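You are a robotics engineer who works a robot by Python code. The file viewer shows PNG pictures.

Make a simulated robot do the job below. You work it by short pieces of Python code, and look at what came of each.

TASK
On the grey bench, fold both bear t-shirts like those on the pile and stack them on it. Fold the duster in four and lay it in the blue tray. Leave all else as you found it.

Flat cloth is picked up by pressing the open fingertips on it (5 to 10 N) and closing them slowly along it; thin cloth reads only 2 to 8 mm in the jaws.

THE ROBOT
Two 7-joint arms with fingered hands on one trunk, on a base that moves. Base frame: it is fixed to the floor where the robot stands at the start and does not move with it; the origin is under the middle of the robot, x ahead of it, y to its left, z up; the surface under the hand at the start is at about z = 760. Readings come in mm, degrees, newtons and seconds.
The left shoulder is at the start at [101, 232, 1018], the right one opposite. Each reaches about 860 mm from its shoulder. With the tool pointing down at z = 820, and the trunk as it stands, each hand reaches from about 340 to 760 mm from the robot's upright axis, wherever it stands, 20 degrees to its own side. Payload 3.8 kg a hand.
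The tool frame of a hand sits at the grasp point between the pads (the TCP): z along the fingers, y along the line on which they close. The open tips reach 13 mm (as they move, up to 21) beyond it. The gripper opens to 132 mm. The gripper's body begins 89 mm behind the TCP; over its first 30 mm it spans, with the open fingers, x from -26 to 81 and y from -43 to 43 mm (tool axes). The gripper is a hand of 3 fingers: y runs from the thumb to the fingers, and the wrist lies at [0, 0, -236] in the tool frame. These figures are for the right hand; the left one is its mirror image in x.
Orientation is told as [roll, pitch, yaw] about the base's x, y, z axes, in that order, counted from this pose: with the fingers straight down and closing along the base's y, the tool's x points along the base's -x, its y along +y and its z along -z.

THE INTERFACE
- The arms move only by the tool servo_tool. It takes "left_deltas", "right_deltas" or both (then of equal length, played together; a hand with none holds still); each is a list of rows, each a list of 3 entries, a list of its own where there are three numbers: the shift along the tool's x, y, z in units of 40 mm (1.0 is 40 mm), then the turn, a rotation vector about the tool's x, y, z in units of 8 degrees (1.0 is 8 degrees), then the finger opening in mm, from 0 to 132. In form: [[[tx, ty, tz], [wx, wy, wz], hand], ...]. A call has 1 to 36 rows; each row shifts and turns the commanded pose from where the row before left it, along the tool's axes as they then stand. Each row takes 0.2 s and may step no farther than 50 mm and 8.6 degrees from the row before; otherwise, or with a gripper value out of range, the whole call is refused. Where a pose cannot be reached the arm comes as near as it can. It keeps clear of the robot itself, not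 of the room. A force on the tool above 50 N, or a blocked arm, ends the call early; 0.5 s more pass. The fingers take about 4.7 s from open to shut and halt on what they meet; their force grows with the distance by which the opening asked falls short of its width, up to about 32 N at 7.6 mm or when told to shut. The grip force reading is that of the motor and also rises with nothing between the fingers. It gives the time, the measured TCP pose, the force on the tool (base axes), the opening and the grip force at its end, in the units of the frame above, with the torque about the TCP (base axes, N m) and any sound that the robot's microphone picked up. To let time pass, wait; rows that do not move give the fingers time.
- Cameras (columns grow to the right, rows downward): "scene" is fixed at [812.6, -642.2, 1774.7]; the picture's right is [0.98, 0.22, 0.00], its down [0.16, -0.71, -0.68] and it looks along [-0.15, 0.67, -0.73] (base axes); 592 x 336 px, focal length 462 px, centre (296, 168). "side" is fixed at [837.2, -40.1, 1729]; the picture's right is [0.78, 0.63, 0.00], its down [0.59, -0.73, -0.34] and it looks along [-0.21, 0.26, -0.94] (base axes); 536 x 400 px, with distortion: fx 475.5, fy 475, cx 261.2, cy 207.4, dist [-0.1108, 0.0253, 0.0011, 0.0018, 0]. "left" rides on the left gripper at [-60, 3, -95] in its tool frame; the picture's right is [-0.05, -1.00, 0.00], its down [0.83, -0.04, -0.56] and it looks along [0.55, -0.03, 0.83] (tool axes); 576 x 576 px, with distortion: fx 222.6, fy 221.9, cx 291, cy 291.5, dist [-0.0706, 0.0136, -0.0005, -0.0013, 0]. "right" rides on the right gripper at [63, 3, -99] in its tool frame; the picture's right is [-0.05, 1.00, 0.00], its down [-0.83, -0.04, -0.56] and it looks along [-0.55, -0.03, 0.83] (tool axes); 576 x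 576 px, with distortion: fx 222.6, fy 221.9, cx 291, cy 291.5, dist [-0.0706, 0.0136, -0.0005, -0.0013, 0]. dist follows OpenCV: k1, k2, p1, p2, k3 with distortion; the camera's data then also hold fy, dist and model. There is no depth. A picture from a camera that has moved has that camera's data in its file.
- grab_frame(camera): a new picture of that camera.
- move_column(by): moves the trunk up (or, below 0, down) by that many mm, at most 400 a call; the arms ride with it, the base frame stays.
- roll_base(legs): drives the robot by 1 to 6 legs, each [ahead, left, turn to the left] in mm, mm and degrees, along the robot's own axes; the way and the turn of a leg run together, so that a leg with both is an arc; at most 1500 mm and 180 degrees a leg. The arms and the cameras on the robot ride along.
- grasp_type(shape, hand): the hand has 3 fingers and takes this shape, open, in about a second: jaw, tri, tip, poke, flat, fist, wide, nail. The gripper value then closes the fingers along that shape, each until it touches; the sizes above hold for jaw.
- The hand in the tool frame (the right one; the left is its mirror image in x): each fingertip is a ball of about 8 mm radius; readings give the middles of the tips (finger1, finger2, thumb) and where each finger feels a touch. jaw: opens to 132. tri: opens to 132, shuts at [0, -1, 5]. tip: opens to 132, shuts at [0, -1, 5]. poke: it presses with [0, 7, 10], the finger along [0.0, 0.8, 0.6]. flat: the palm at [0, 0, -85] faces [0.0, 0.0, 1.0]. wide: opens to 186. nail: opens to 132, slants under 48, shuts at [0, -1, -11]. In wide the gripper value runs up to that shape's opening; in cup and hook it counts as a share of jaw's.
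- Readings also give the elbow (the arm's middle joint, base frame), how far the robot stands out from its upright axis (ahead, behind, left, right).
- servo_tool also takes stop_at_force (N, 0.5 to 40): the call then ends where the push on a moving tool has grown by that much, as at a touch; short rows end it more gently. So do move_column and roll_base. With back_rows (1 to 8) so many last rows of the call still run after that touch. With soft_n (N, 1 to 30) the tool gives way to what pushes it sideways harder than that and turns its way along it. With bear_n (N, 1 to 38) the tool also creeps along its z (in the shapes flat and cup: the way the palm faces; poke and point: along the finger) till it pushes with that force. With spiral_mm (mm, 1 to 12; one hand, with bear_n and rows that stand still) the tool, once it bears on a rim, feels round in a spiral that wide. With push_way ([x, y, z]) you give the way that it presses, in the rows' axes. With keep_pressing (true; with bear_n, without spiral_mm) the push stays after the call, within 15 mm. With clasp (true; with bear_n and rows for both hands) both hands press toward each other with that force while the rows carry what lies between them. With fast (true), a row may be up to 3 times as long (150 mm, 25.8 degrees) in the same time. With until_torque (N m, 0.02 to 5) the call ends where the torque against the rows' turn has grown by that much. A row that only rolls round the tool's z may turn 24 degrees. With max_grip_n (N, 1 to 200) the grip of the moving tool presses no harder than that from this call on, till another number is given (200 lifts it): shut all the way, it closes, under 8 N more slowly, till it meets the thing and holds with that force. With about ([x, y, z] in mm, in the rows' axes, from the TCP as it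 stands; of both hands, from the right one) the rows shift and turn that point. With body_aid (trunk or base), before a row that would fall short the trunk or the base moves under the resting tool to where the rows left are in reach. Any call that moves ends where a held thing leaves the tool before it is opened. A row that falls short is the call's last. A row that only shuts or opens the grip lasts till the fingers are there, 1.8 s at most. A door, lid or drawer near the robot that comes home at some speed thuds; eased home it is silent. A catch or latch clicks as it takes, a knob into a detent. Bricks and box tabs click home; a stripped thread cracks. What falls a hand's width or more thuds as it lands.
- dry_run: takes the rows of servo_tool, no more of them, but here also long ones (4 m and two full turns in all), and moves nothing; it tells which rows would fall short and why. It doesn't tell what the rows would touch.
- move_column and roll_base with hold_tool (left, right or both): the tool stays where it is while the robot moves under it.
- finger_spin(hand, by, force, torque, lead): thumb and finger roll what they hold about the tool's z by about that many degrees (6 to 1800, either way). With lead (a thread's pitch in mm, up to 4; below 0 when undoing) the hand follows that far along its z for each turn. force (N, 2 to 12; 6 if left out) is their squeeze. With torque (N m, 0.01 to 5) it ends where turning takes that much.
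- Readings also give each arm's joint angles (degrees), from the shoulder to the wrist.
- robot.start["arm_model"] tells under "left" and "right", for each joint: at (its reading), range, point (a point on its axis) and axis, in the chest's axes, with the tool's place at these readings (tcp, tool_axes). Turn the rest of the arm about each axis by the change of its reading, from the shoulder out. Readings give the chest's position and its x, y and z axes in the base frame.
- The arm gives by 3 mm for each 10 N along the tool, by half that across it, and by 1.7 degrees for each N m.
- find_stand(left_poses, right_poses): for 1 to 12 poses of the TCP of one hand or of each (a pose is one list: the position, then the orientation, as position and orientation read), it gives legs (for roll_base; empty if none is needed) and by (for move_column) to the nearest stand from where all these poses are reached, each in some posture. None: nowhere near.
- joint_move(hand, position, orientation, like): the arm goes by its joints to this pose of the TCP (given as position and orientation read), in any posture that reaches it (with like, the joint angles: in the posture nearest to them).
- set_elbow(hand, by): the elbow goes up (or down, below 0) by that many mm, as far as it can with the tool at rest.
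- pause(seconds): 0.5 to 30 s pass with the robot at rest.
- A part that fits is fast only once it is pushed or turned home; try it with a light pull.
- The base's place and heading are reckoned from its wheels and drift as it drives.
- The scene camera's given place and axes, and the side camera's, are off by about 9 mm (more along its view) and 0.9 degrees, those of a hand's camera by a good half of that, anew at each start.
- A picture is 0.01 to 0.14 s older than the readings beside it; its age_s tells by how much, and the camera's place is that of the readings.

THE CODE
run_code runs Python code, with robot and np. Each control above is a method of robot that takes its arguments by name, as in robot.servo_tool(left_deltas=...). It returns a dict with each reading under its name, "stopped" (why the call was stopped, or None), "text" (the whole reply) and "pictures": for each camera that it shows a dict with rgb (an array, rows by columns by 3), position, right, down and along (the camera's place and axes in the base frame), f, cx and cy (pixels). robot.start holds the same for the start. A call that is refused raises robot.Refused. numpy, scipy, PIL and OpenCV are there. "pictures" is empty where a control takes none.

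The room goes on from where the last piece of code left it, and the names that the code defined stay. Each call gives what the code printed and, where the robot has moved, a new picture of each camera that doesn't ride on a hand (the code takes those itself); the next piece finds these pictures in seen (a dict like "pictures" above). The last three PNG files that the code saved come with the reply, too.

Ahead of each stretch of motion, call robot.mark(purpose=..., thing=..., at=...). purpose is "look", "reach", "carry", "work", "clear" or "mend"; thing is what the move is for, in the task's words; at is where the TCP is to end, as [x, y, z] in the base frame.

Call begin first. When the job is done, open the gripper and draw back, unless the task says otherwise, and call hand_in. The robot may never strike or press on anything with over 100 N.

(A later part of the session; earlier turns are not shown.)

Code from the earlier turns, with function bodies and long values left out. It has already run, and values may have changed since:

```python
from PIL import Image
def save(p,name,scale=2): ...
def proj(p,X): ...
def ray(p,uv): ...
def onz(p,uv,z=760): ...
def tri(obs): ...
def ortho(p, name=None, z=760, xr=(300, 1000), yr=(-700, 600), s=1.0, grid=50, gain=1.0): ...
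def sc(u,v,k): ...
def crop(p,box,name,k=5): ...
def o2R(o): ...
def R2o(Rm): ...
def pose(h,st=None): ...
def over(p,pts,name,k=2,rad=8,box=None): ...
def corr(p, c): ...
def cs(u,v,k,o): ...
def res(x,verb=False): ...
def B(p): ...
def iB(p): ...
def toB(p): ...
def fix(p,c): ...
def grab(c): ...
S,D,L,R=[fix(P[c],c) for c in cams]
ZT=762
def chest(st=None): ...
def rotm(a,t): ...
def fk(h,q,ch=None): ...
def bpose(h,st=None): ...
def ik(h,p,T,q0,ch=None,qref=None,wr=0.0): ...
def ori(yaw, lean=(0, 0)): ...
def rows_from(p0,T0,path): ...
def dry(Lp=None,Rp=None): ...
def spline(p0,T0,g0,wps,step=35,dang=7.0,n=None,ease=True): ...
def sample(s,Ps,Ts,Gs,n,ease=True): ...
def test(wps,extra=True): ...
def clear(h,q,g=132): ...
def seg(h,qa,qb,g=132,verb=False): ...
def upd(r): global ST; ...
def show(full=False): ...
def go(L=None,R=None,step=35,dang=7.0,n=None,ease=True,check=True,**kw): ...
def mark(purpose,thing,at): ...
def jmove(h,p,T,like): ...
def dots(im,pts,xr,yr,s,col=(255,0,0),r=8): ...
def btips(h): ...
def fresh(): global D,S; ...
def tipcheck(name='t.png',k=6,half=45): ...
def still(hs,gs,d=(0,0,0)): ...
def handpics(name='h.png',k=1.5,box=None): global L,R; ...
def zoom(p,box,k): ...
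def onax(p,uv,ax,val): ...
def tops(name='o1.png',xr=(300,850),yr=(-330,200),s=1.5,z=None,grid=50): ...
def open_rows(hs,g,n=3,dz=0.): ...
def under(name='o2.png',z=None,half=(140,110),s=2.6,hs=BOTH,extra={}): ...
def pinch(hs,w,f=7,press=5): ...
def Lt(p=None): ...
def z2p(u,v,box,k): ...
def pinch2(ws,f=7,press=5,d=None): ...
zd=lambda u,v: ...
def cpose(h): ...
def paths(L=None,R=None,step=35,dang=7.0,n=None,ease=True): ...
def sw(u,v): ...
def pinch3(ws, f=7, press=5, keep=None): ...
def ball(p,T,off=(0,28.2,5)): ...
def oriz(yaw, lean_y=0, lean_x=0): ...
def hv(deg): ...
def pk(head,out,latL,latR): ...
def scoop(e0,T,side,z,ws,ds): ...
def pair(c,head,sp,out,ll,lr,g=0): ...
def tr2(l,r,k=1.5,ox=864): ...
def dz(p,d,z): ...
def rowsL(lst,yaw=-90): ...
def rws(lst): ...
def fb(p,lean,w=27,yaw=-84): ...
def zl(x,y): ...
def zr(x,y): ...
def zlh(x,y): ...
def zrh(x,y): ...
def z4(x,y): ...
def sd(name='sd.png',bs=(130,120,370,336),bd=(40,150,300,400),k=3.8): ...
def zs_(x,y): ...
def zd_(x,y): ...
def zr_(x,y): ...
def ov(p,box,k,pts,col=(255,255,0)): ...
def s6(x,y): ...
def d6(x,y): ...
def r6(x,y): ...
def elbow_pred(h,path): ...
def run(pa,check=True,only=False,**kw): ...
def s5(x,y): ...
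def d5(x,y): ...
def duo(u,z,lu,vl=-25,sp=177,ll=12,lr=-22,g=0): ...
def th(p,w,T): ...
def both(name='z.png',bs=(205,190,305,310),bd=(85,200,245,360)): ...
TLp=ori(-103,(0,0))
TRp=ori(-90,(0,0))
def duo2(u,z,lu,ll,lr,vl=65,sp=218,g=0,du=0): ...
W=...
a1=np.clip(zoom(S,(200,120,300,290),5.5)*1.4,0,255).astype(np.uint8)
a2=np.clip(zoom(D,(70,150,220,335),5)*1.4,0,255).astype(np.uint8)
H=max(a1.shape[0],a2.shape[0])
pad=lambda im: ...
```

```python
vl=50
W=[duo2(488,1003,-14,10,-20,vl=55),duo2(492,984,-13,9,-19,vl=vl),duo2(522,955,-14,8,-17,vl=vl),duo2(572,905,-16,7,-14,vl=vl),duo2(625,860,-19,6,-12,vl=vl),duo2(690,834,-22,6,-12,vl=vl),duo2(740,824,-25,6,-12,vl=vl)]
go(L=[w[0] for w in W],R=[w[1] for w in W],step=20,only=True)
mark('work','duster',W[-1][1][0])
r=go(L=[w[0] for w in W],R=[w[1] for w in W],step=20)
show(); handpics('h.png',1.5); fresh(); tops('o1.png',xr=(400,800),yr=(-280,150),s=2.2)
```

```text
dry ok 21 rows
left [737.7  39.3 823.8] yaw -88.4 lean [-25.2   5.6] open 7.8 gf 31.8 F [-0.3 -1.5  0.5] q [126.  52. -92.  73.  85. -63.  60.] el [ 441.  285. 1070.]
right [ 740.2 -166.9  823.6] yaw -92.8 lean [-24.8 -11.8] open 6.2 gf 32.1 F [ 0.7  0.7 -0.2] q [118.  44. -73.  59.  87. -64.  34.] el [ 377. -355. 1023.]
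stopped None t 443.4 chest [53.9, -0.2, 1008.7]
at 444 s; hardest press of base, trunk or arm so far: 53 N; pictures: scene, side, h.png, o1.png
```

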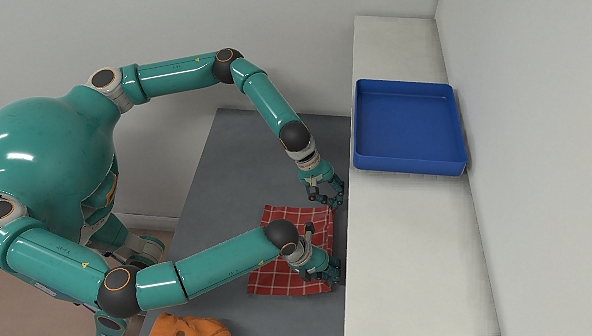

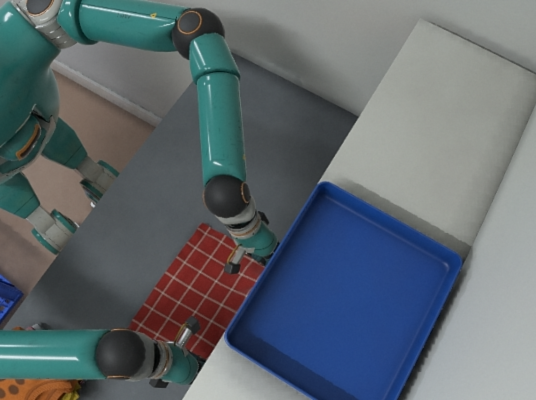

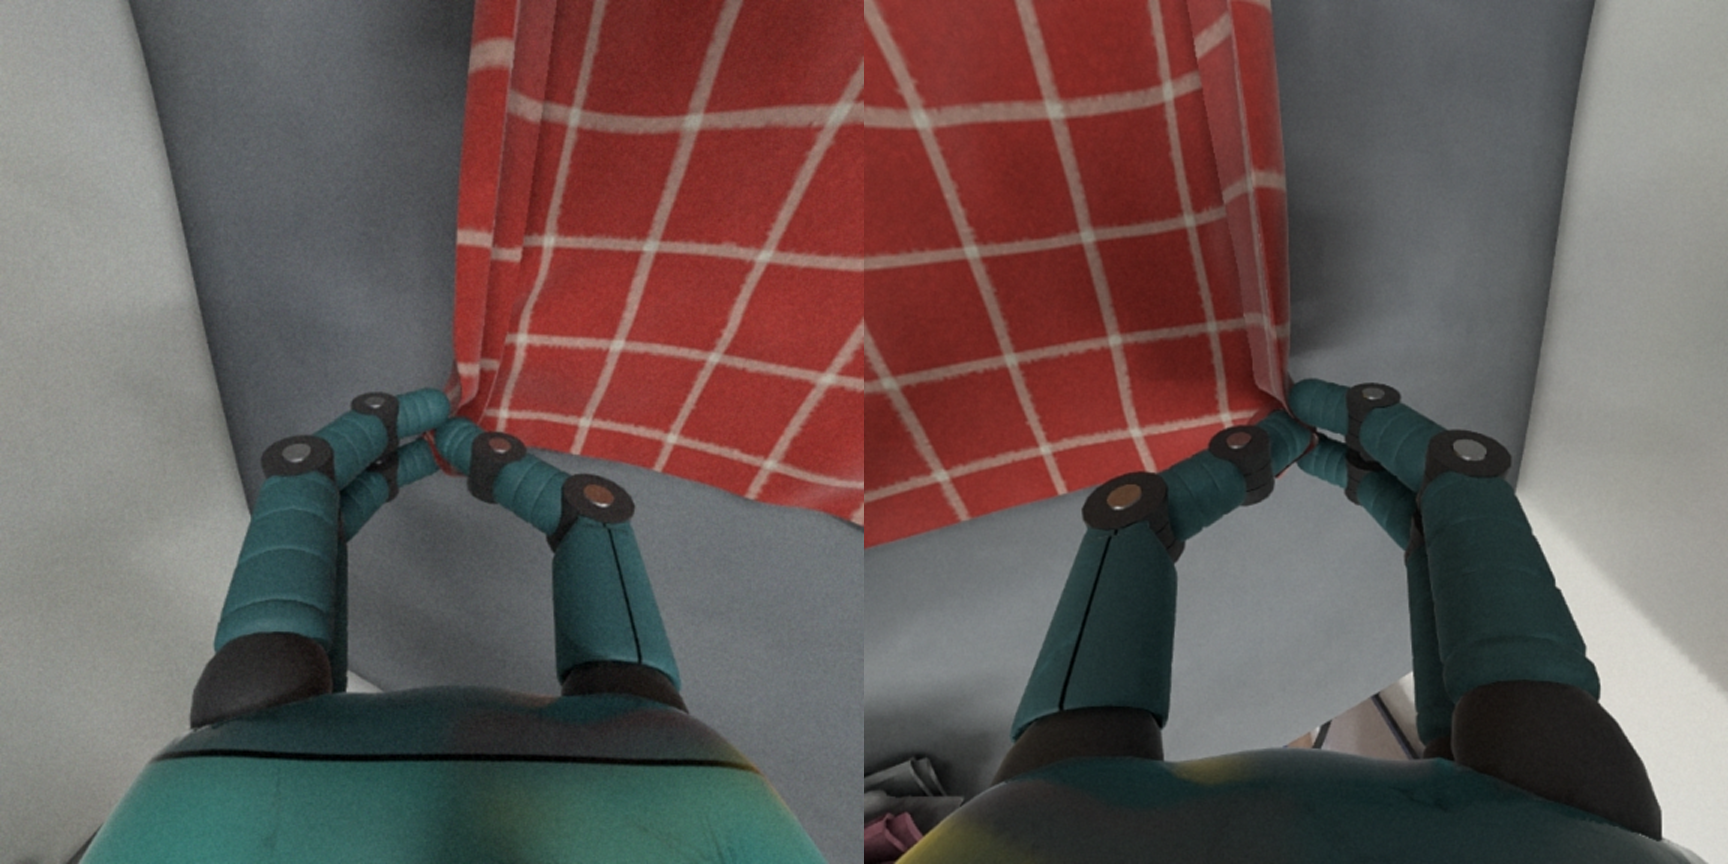

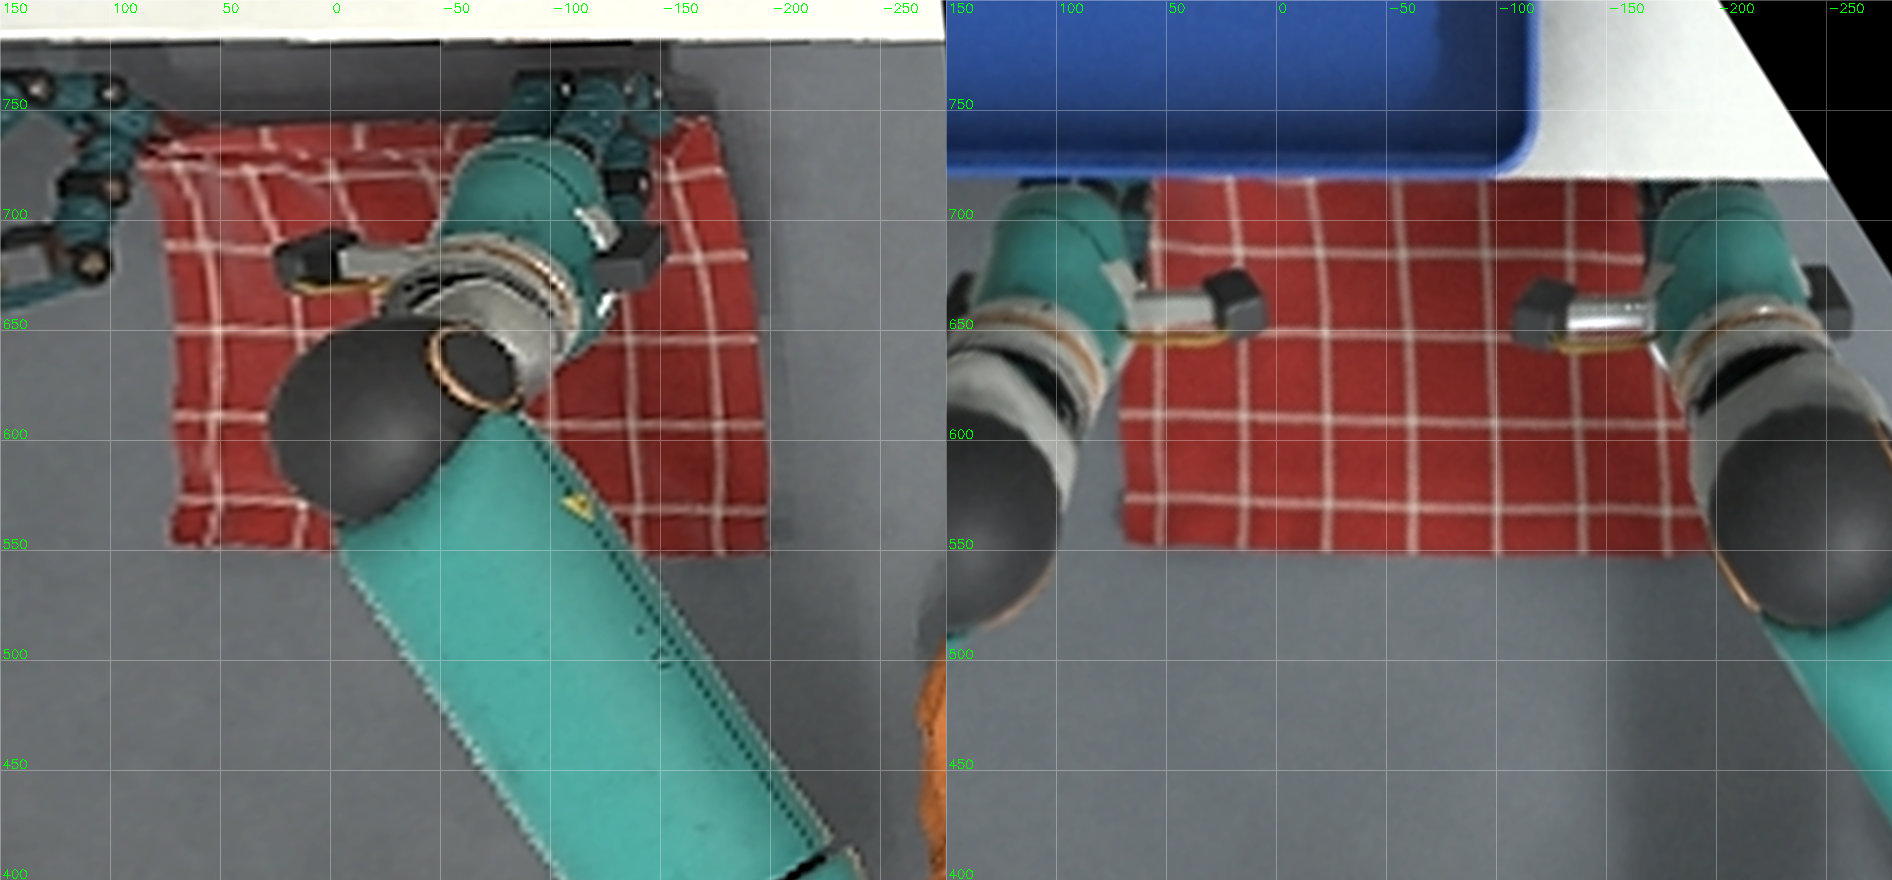

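```python
k=dict(vl=44,sp=217,du=2)
W=[duo2(716,848,-21,6,-11,vl=48,sp=217),duo2(686,856,-17,5,-9,vl=46,sp=217,du=1),duo2(650,843,-11,4,-7,**k),duo2(618,818,-5,2,-4,**k),duo2(596,796,-1,1,-2,**k),duo2(594,787,0,0,-1,**k),duo2(603,778.5,0,0,0,**k)]
go(L=[w[0] for w in W],R=[w[1] for w in W],step=14,only=True)
mark('work','duster',W[-1][1][0])
r=go(L=[w[0] for w in W],R=[w[1] for w in W],step=14)
show(); print(btips('left').round(1),btips('right').round(1)); handpics('h.png',1.5); fresh(); tops('o1.png',xr=(400,800),yr=(-280,150),s=2.2); under('o2.png',z=ZT+5,half=(100,90),s=5)
```

```text
dry ok 17 rows
left [600.9  32.  779. ] yaw -90.2 lean [ 0.2 -0. ] open 7.7 gf 32.0 F [-0.3 -0.4  0.6] q [125.  51. -92.  81. 102. -79.  63.] el [ 443.  280. 1068.]
right [ 601.4 -173.9  779.2] yaw -89.9 lean [ 0.2 -0.1] open 5.8 gf 32.1 F [ 0.8  0.3 -0.1] q [118.  46. -79.  73.  94. -87.  45.] el [ 372. -364. 1031.]
stopped None t 451.3 chest [53.3, -0.1, 1011.9]
[[607.6  20.2 775.6]
 [609.   44.9 776.2]
 [596.9  32.2 778.7]] [[ 607.  -161.9  776.5]
 [ 607.1 -185.9  776.7]
 [ 597.3 -174.   779.3]]
at 451 s; hardest press of base, trunk or arm so far: 53 N; pictures: scene, side, h.png, o1.png, o2.png
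```

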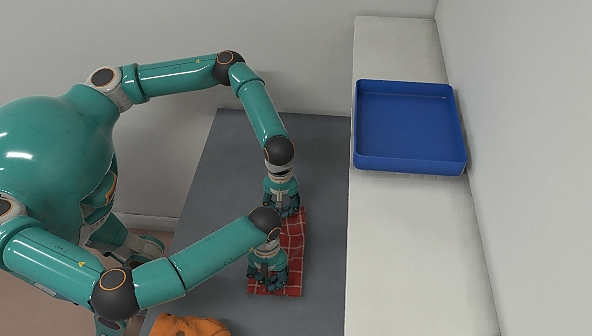

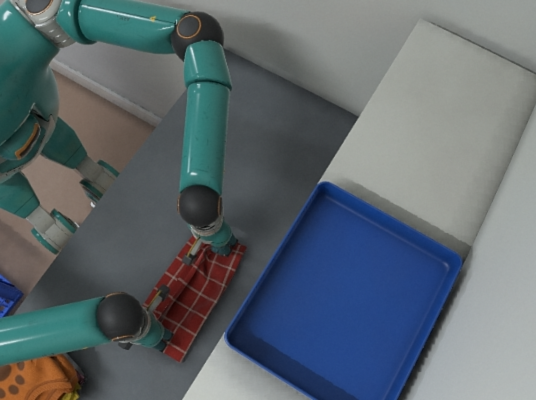

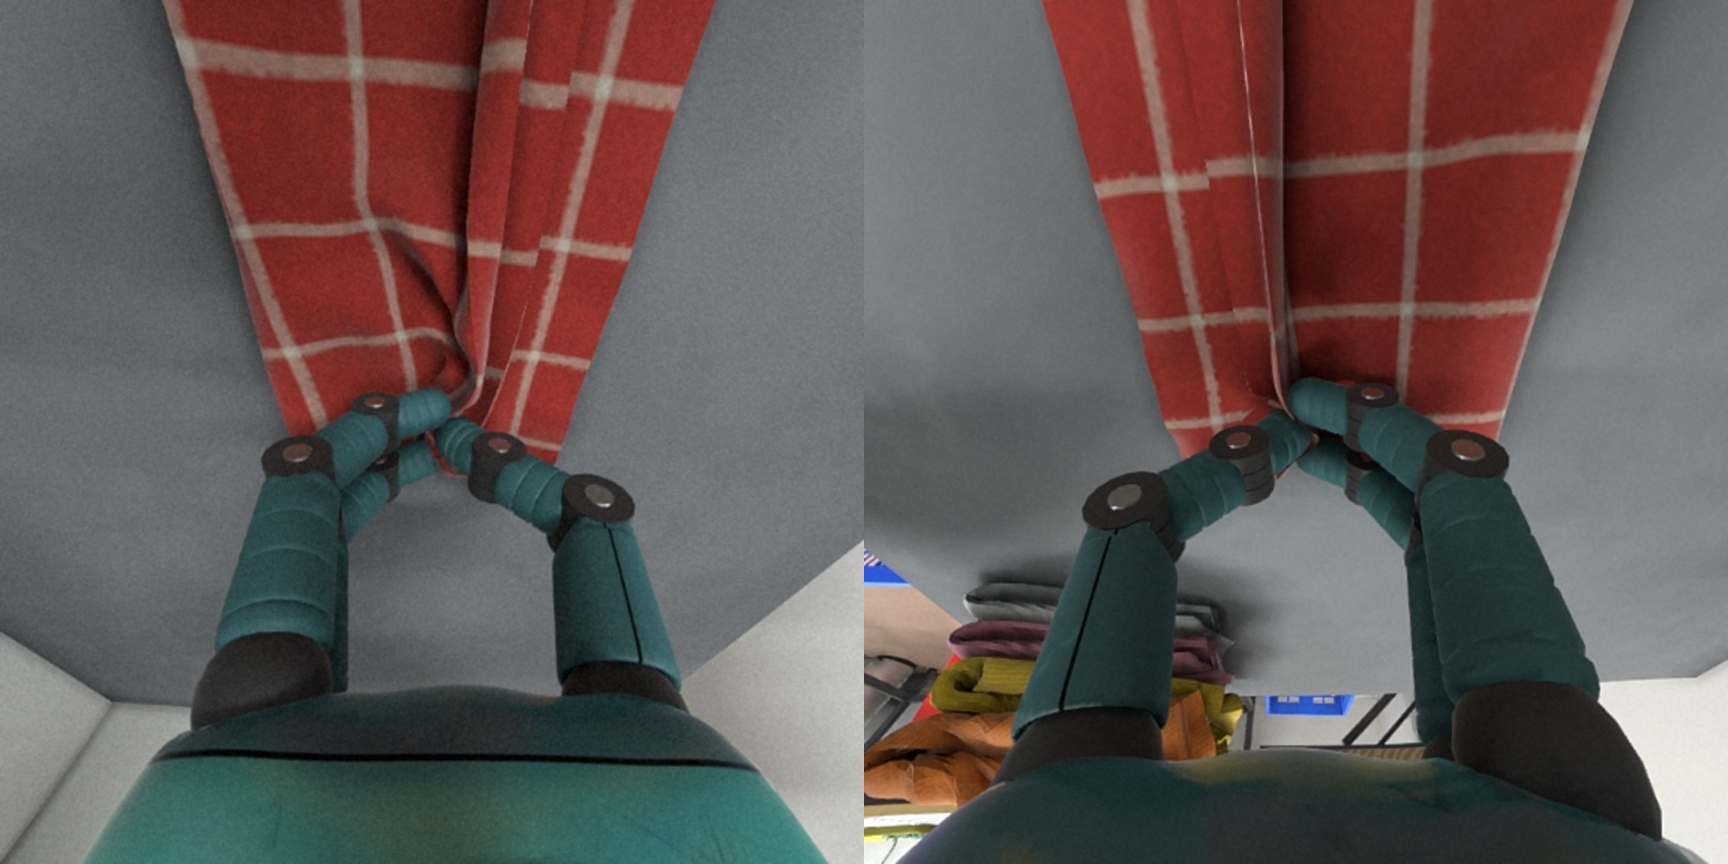

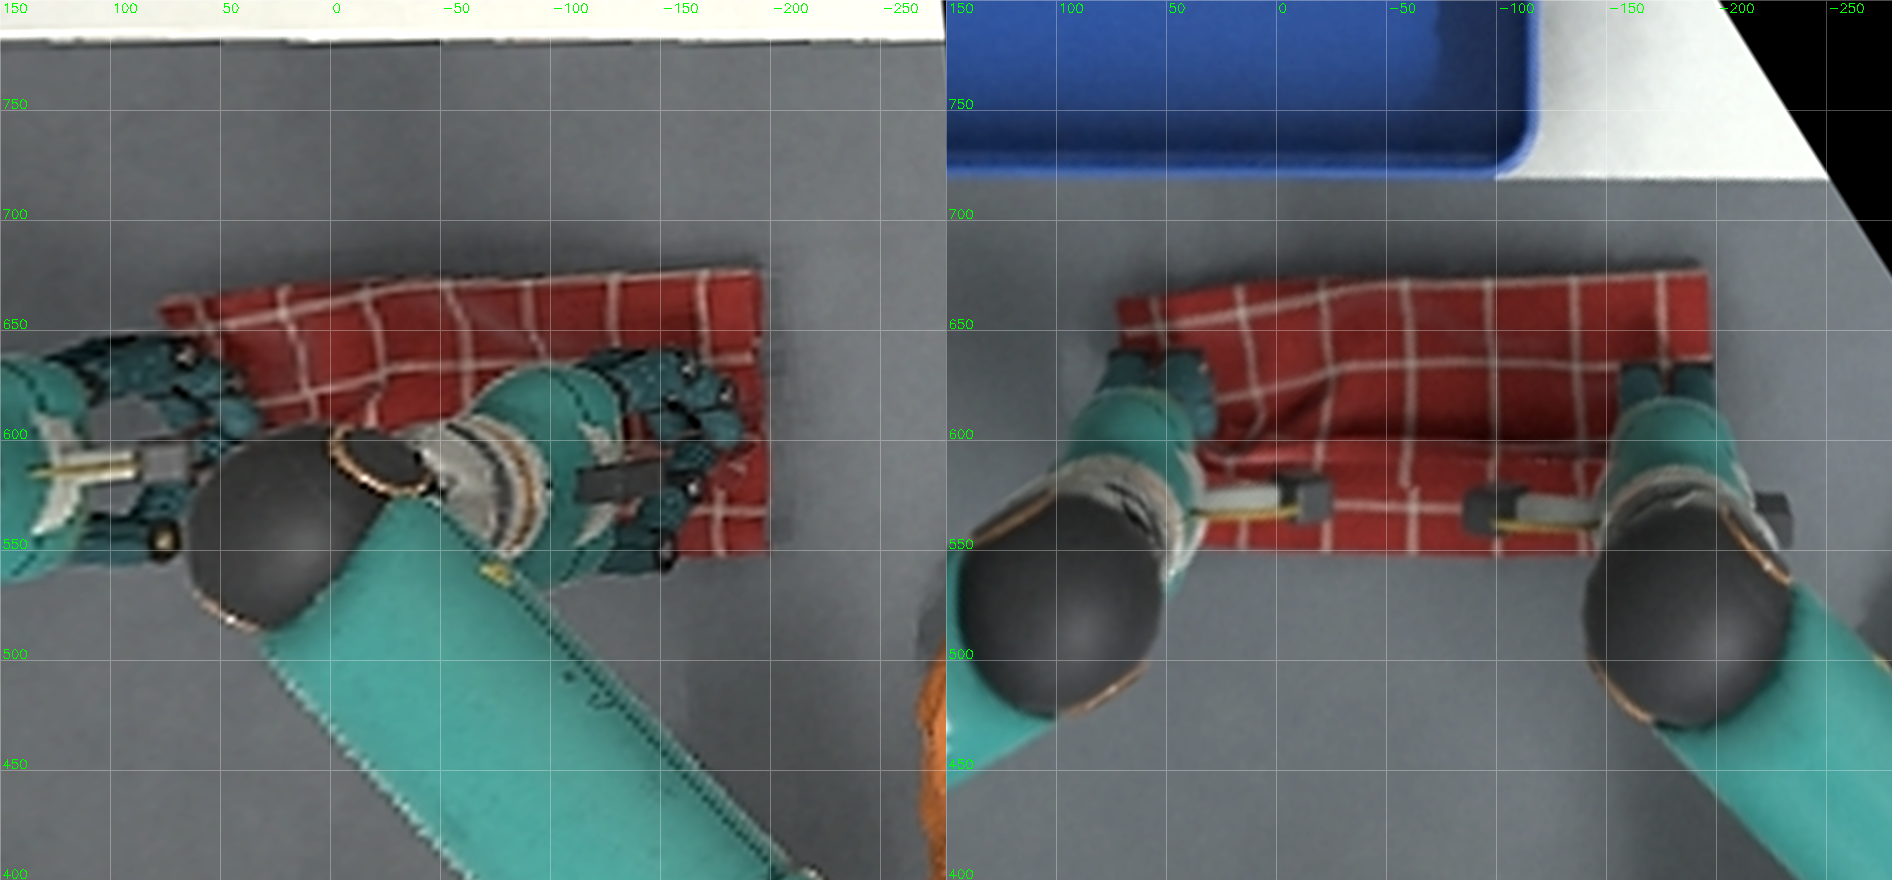

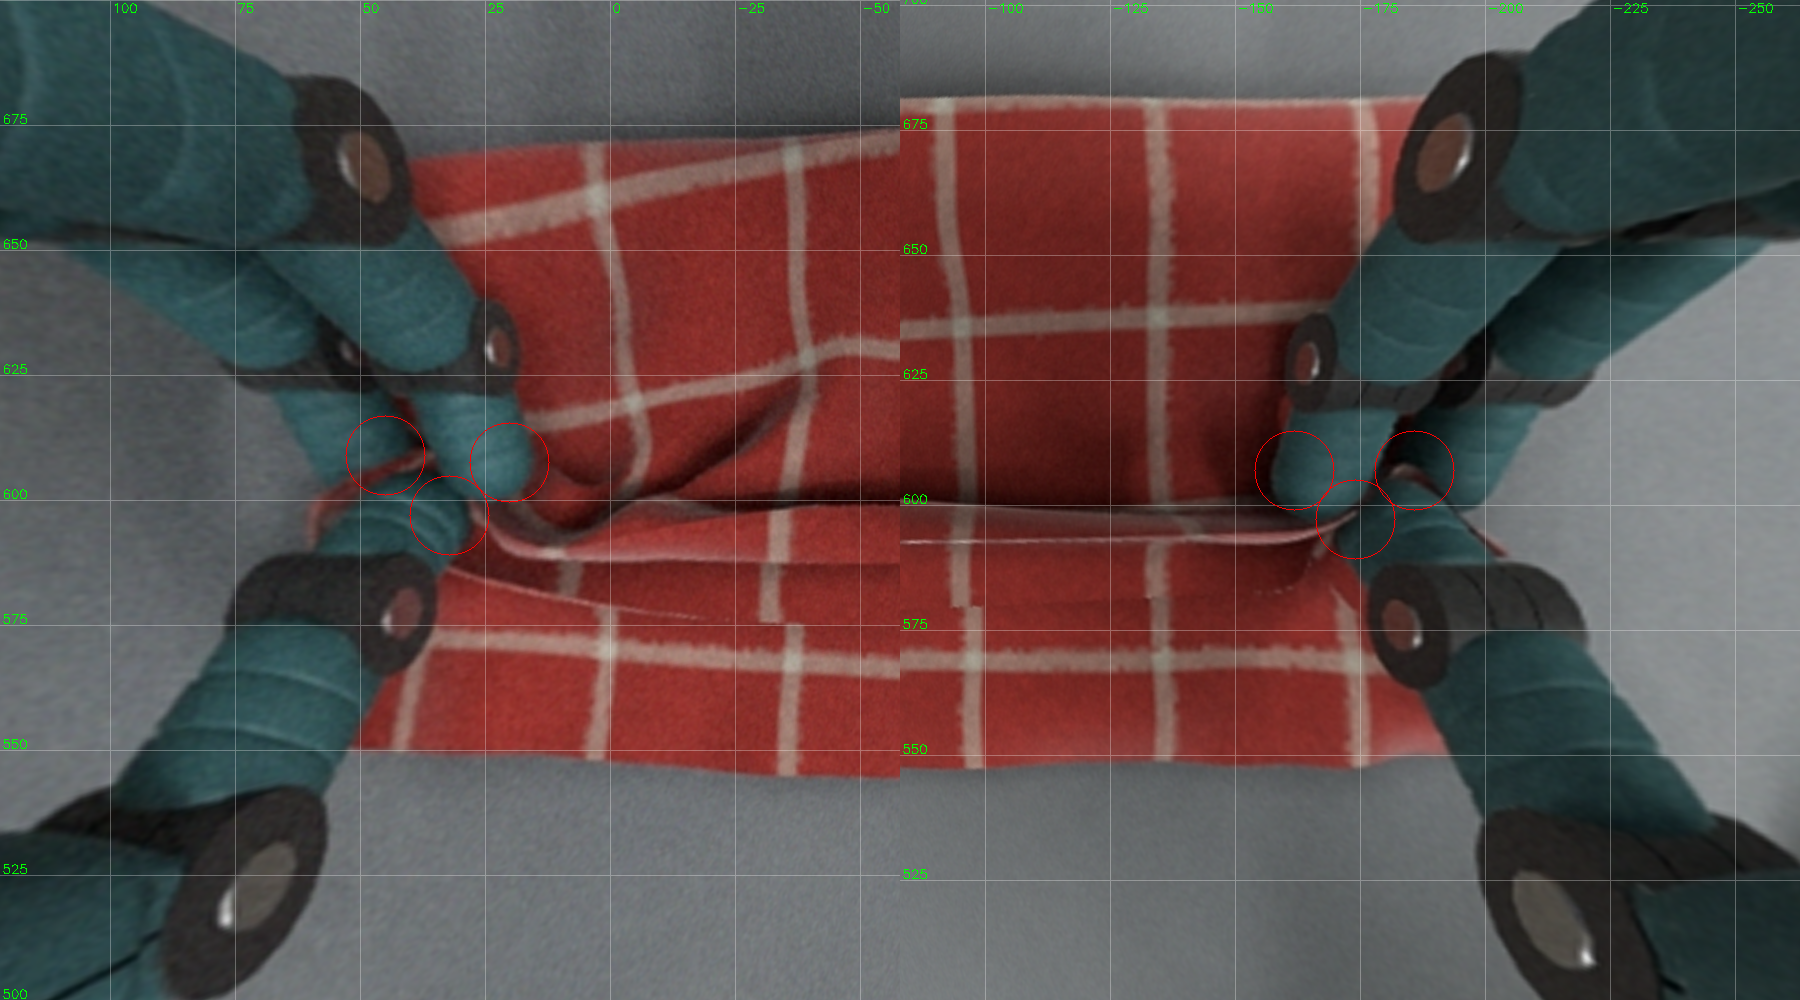

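```python
Lp=[];Rp=[]
n=11
for i in range(n):
    wl=min(60,10+5.2*i); wr=min(31,9+5.2*i)
    fl=(wl-10)/50; fr=(wr-9)/22
    Lp.append((np.array([601+0.5*fl,32,779.2-0.4*fl]),ori(-90,(-4+2.3*fl,0)),wl))
    Rp.append((np.array([601-15*fr,-174,779.0-0.0*fr]),ori(-90,(-4+1.0*fr,0)),wr))
Lp=[(p+[0,0,-0.8],T,g) for p,T,g in Lp]; Rp=[(p+[0,0,-0.8],T,g) for p,T,g in Rp]
mark('work','duster',Rp[-1][0])
r=run({'left':Lp,'right':Rp})
show(); print(btips('left').round(1),btips('right').round(1)); handpics('h.png',1.5); fresh(); tops('o1.png',xr=(400,800),yr=(-280,150),s=2.2); under('o2.png',z=ZT+5,half=(100,90),s=5)
```

```text
left [601.6  31.7 778.1] yaw -90.1 lean [-1.6 -0.2] open 61.1 gf 0.0 F [0.  0.2 0.7] q [126.  51. -92.  83. 100. -78.  64.] el [ 442.  282. 1069.]
right [ 585.9 -174.3  778. ] yaw -89.9 lean [-3.   0.1] open 31.2 gf 0.1 F [ 1.1 -0.9 -0.1] q [118.  50. -79.  82.  92. -84.  51.] el [ 363. -385. 1033.]
stopped None t 454.1 chest [53.4, -0.2, 1011.8]
[[639.9  20.6 774.6]
 [639.4  43.1 773.3]
 [561.4  30.9 773.4]] [[ 609.7 -161.8  773.8]
 [ 609.3 -186.   774.3]
 [ 562.6 -173.6  772.5]]
at 454 s; hardest press of base, trunk or arm so far: 53 N; pictures: scene, side, h.png, o1.png, o2.png
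```

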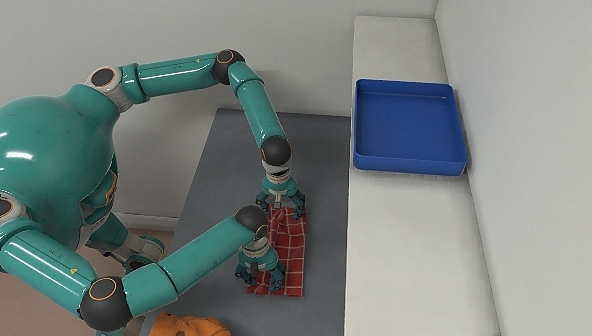

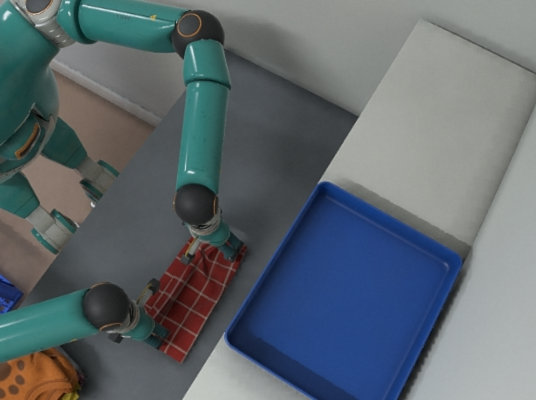

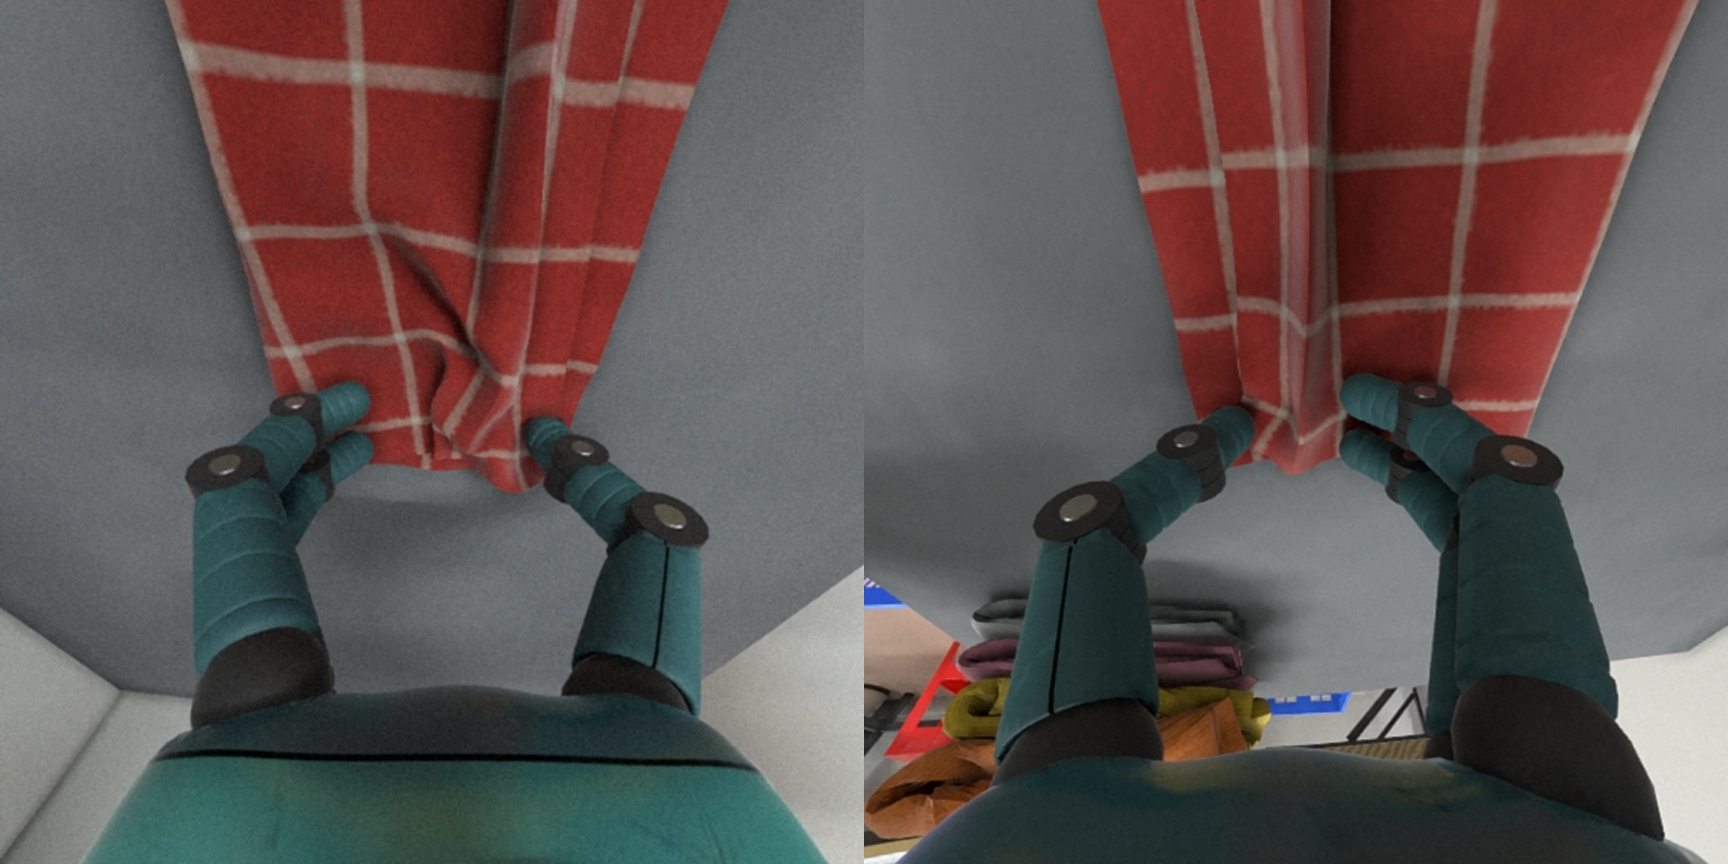

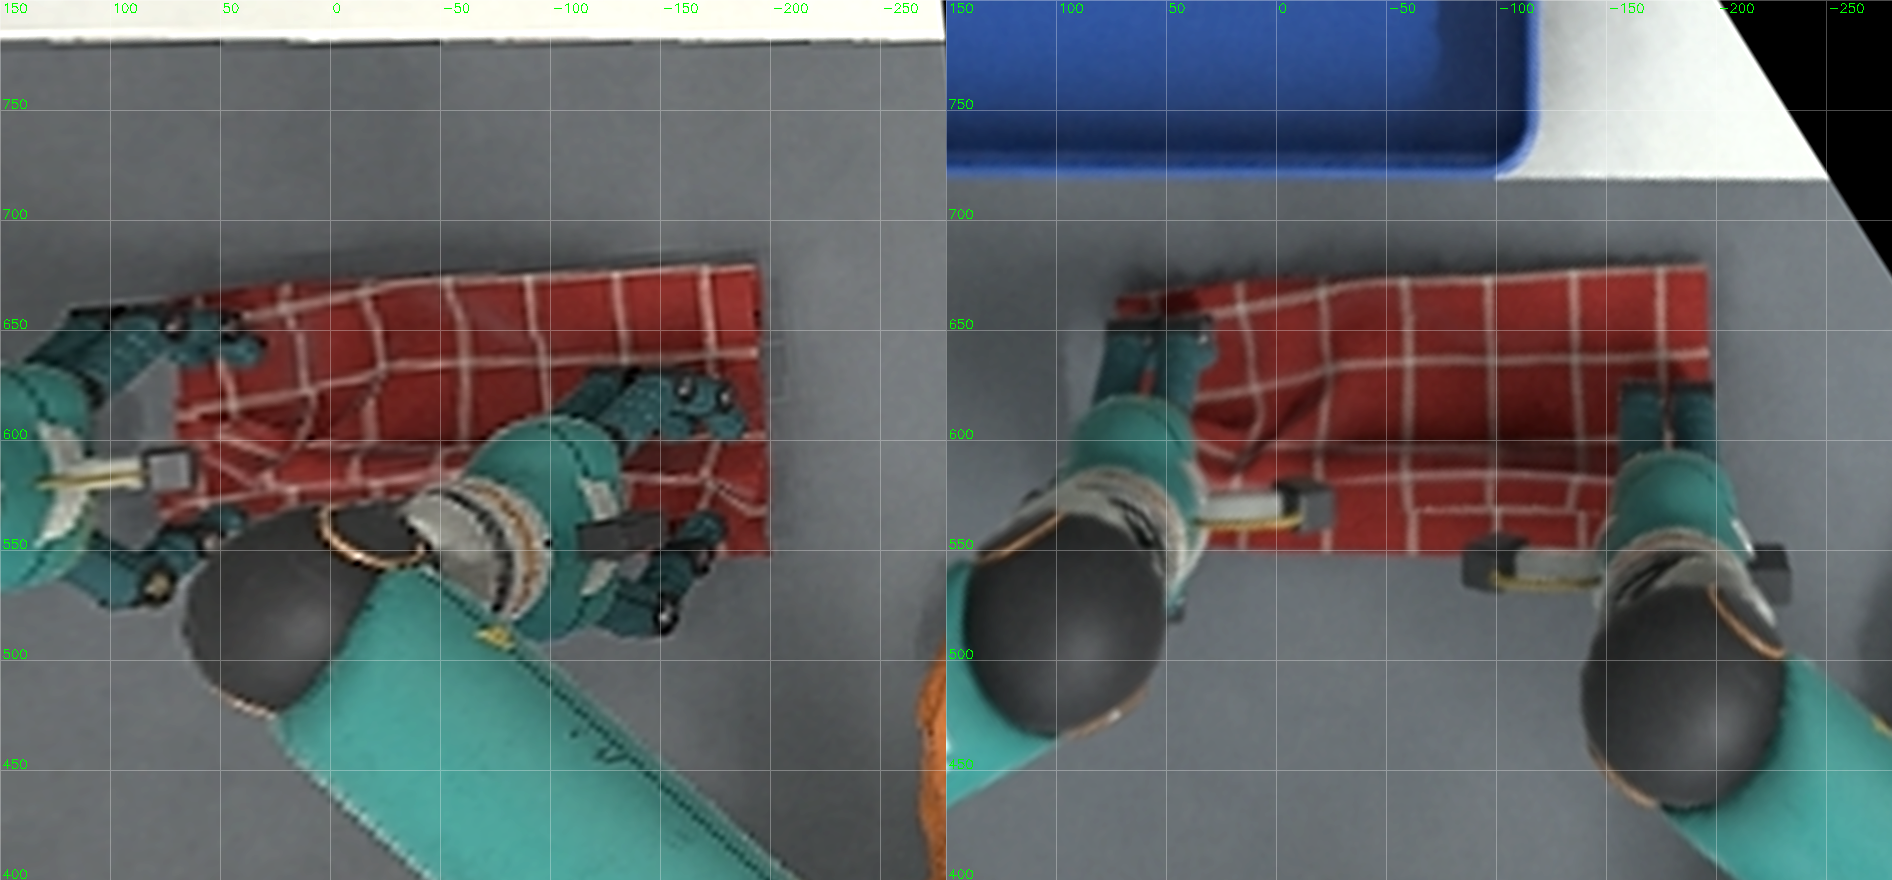

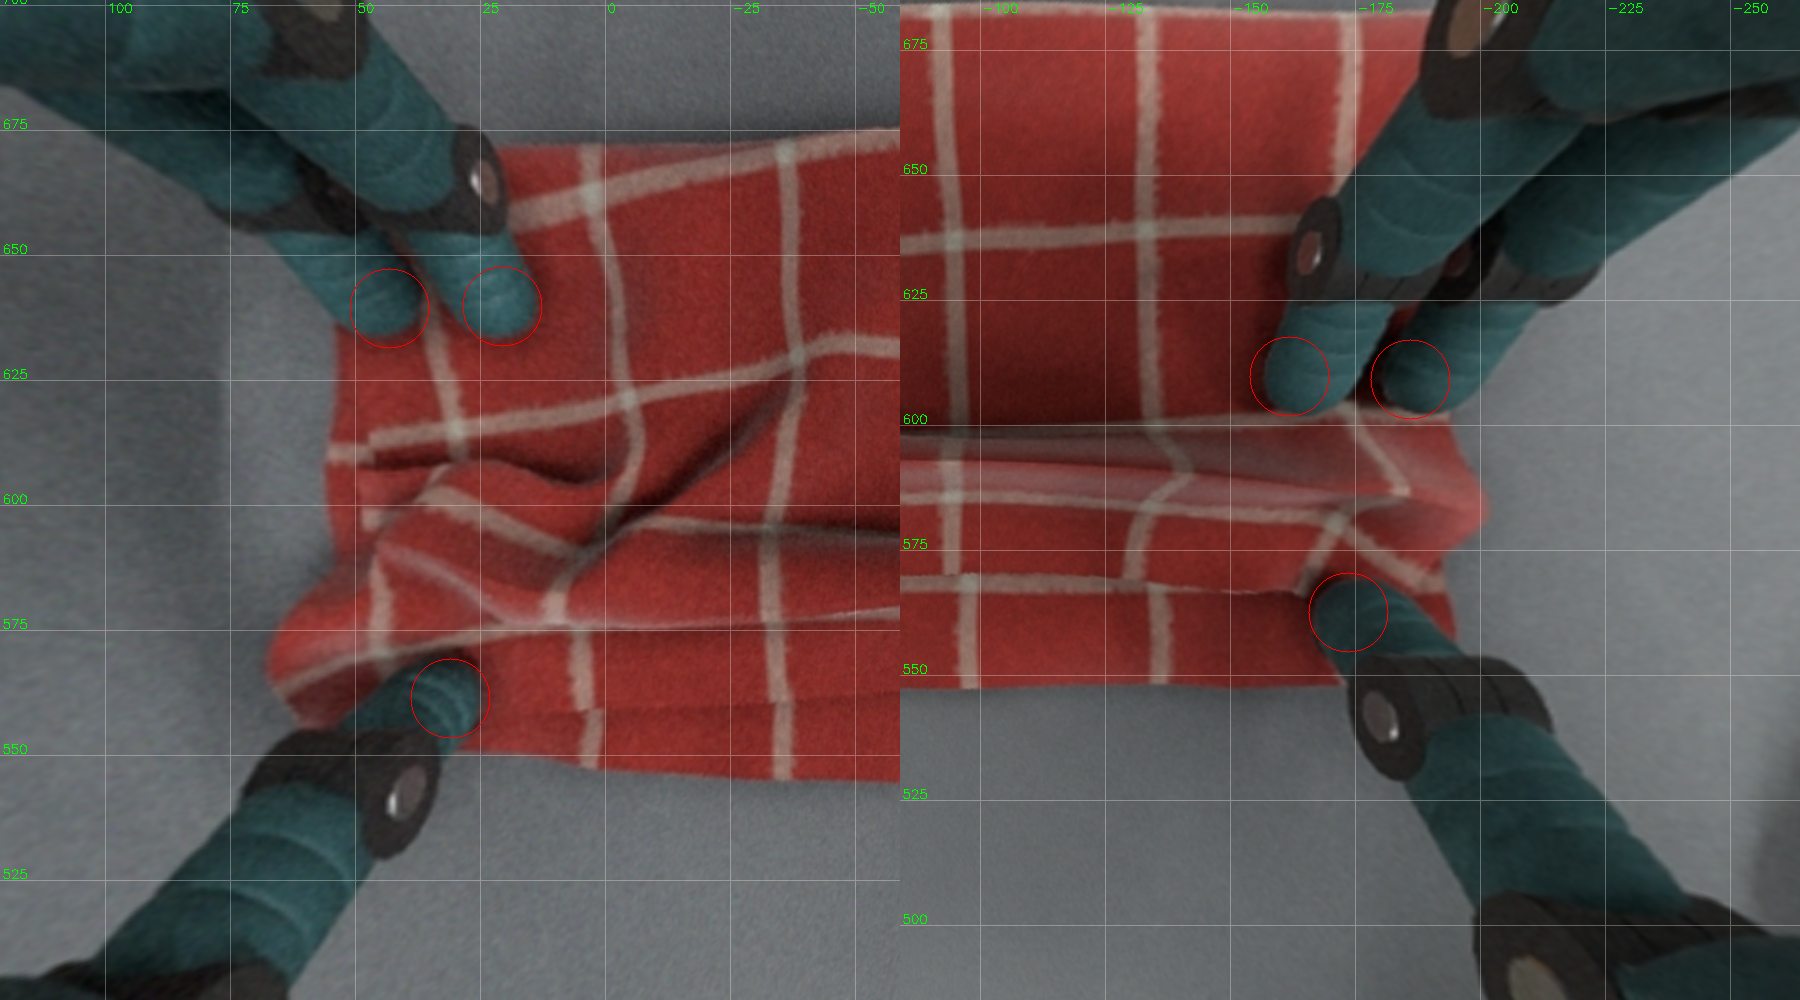

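```python
TLs=ori(-90,(-1.2,0)); TRs=ori(-90,(-2.2,0))
Lp=[([601.6,32,779.5],TLs,61),([603,32,779.5],TLs,61),([603,32,776.6],TLs,61),([603,32,775.6],TLs,61)]
for i in range(1,7):
    w=61+i*4.8; Lp.append(([603+(w-61)*0.30,32,775.6],TLs,w))
Rp=[([587,-174,781.5],TRs,31),([594,-173,781],TRs,31),([594,-173,777],TRs,31),([594,-173,775.6],TRs,31)]
for i in range(1,7):
    w=31+min(i,4)*4.6; Rp.append(([594-(w-31)*0.5,-173,775.6],TRs,w))
f=lambda P:[(np.array(p,float),T,g) for p,T,g in P]
mark('work','duster',Rp[-1][0])
r=run({'left':f(Lp),'right':f(Rp)})
show(); print(btips('left').round(1),btips('right').round(1)); handpics('h.png',1.5); fresh(); tops('o1.png',xr=(400,800),yr=(-280,150),s=2.2); under('o2.png',z=ZT+5,half=(100,90),s=5)
```

```text
left [611.2  32.6 776.5] yaw -89.6 lean [-1.1 -0. ] open 90.7 gf 0.1 F [0.4 0.7 2.3] q [125.  50. -92.  80. 101. -78.  62.] el [ 444.  278. 1064.]
right [ 583.9 -173.2  775.8] yaw -90.4 lean [-2.4  0.2] open 44.9 gf 7.4 F [ 0.7 -0.7  0.7] q [117.  50. -79.  82.  92. -85.  51.] el [ 364. -383. 1030.]
stopped None t 456.6 chest [53.0, -0.1, 1011.8]
[[665.1  21.8 772.3]
 [664.2  45.2 773. ]
 [551.9  31.8 771.8]] [[ 611.8 -161.9  773. ]
 [ 612.2 -185.8  772.2]
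 [ 553.2 -172.5  771.4]]
at 457 s; hardest press of base, trunk or arm so far: 53 N; pictures: scene, side, h.png, o1.png, o2.png
```

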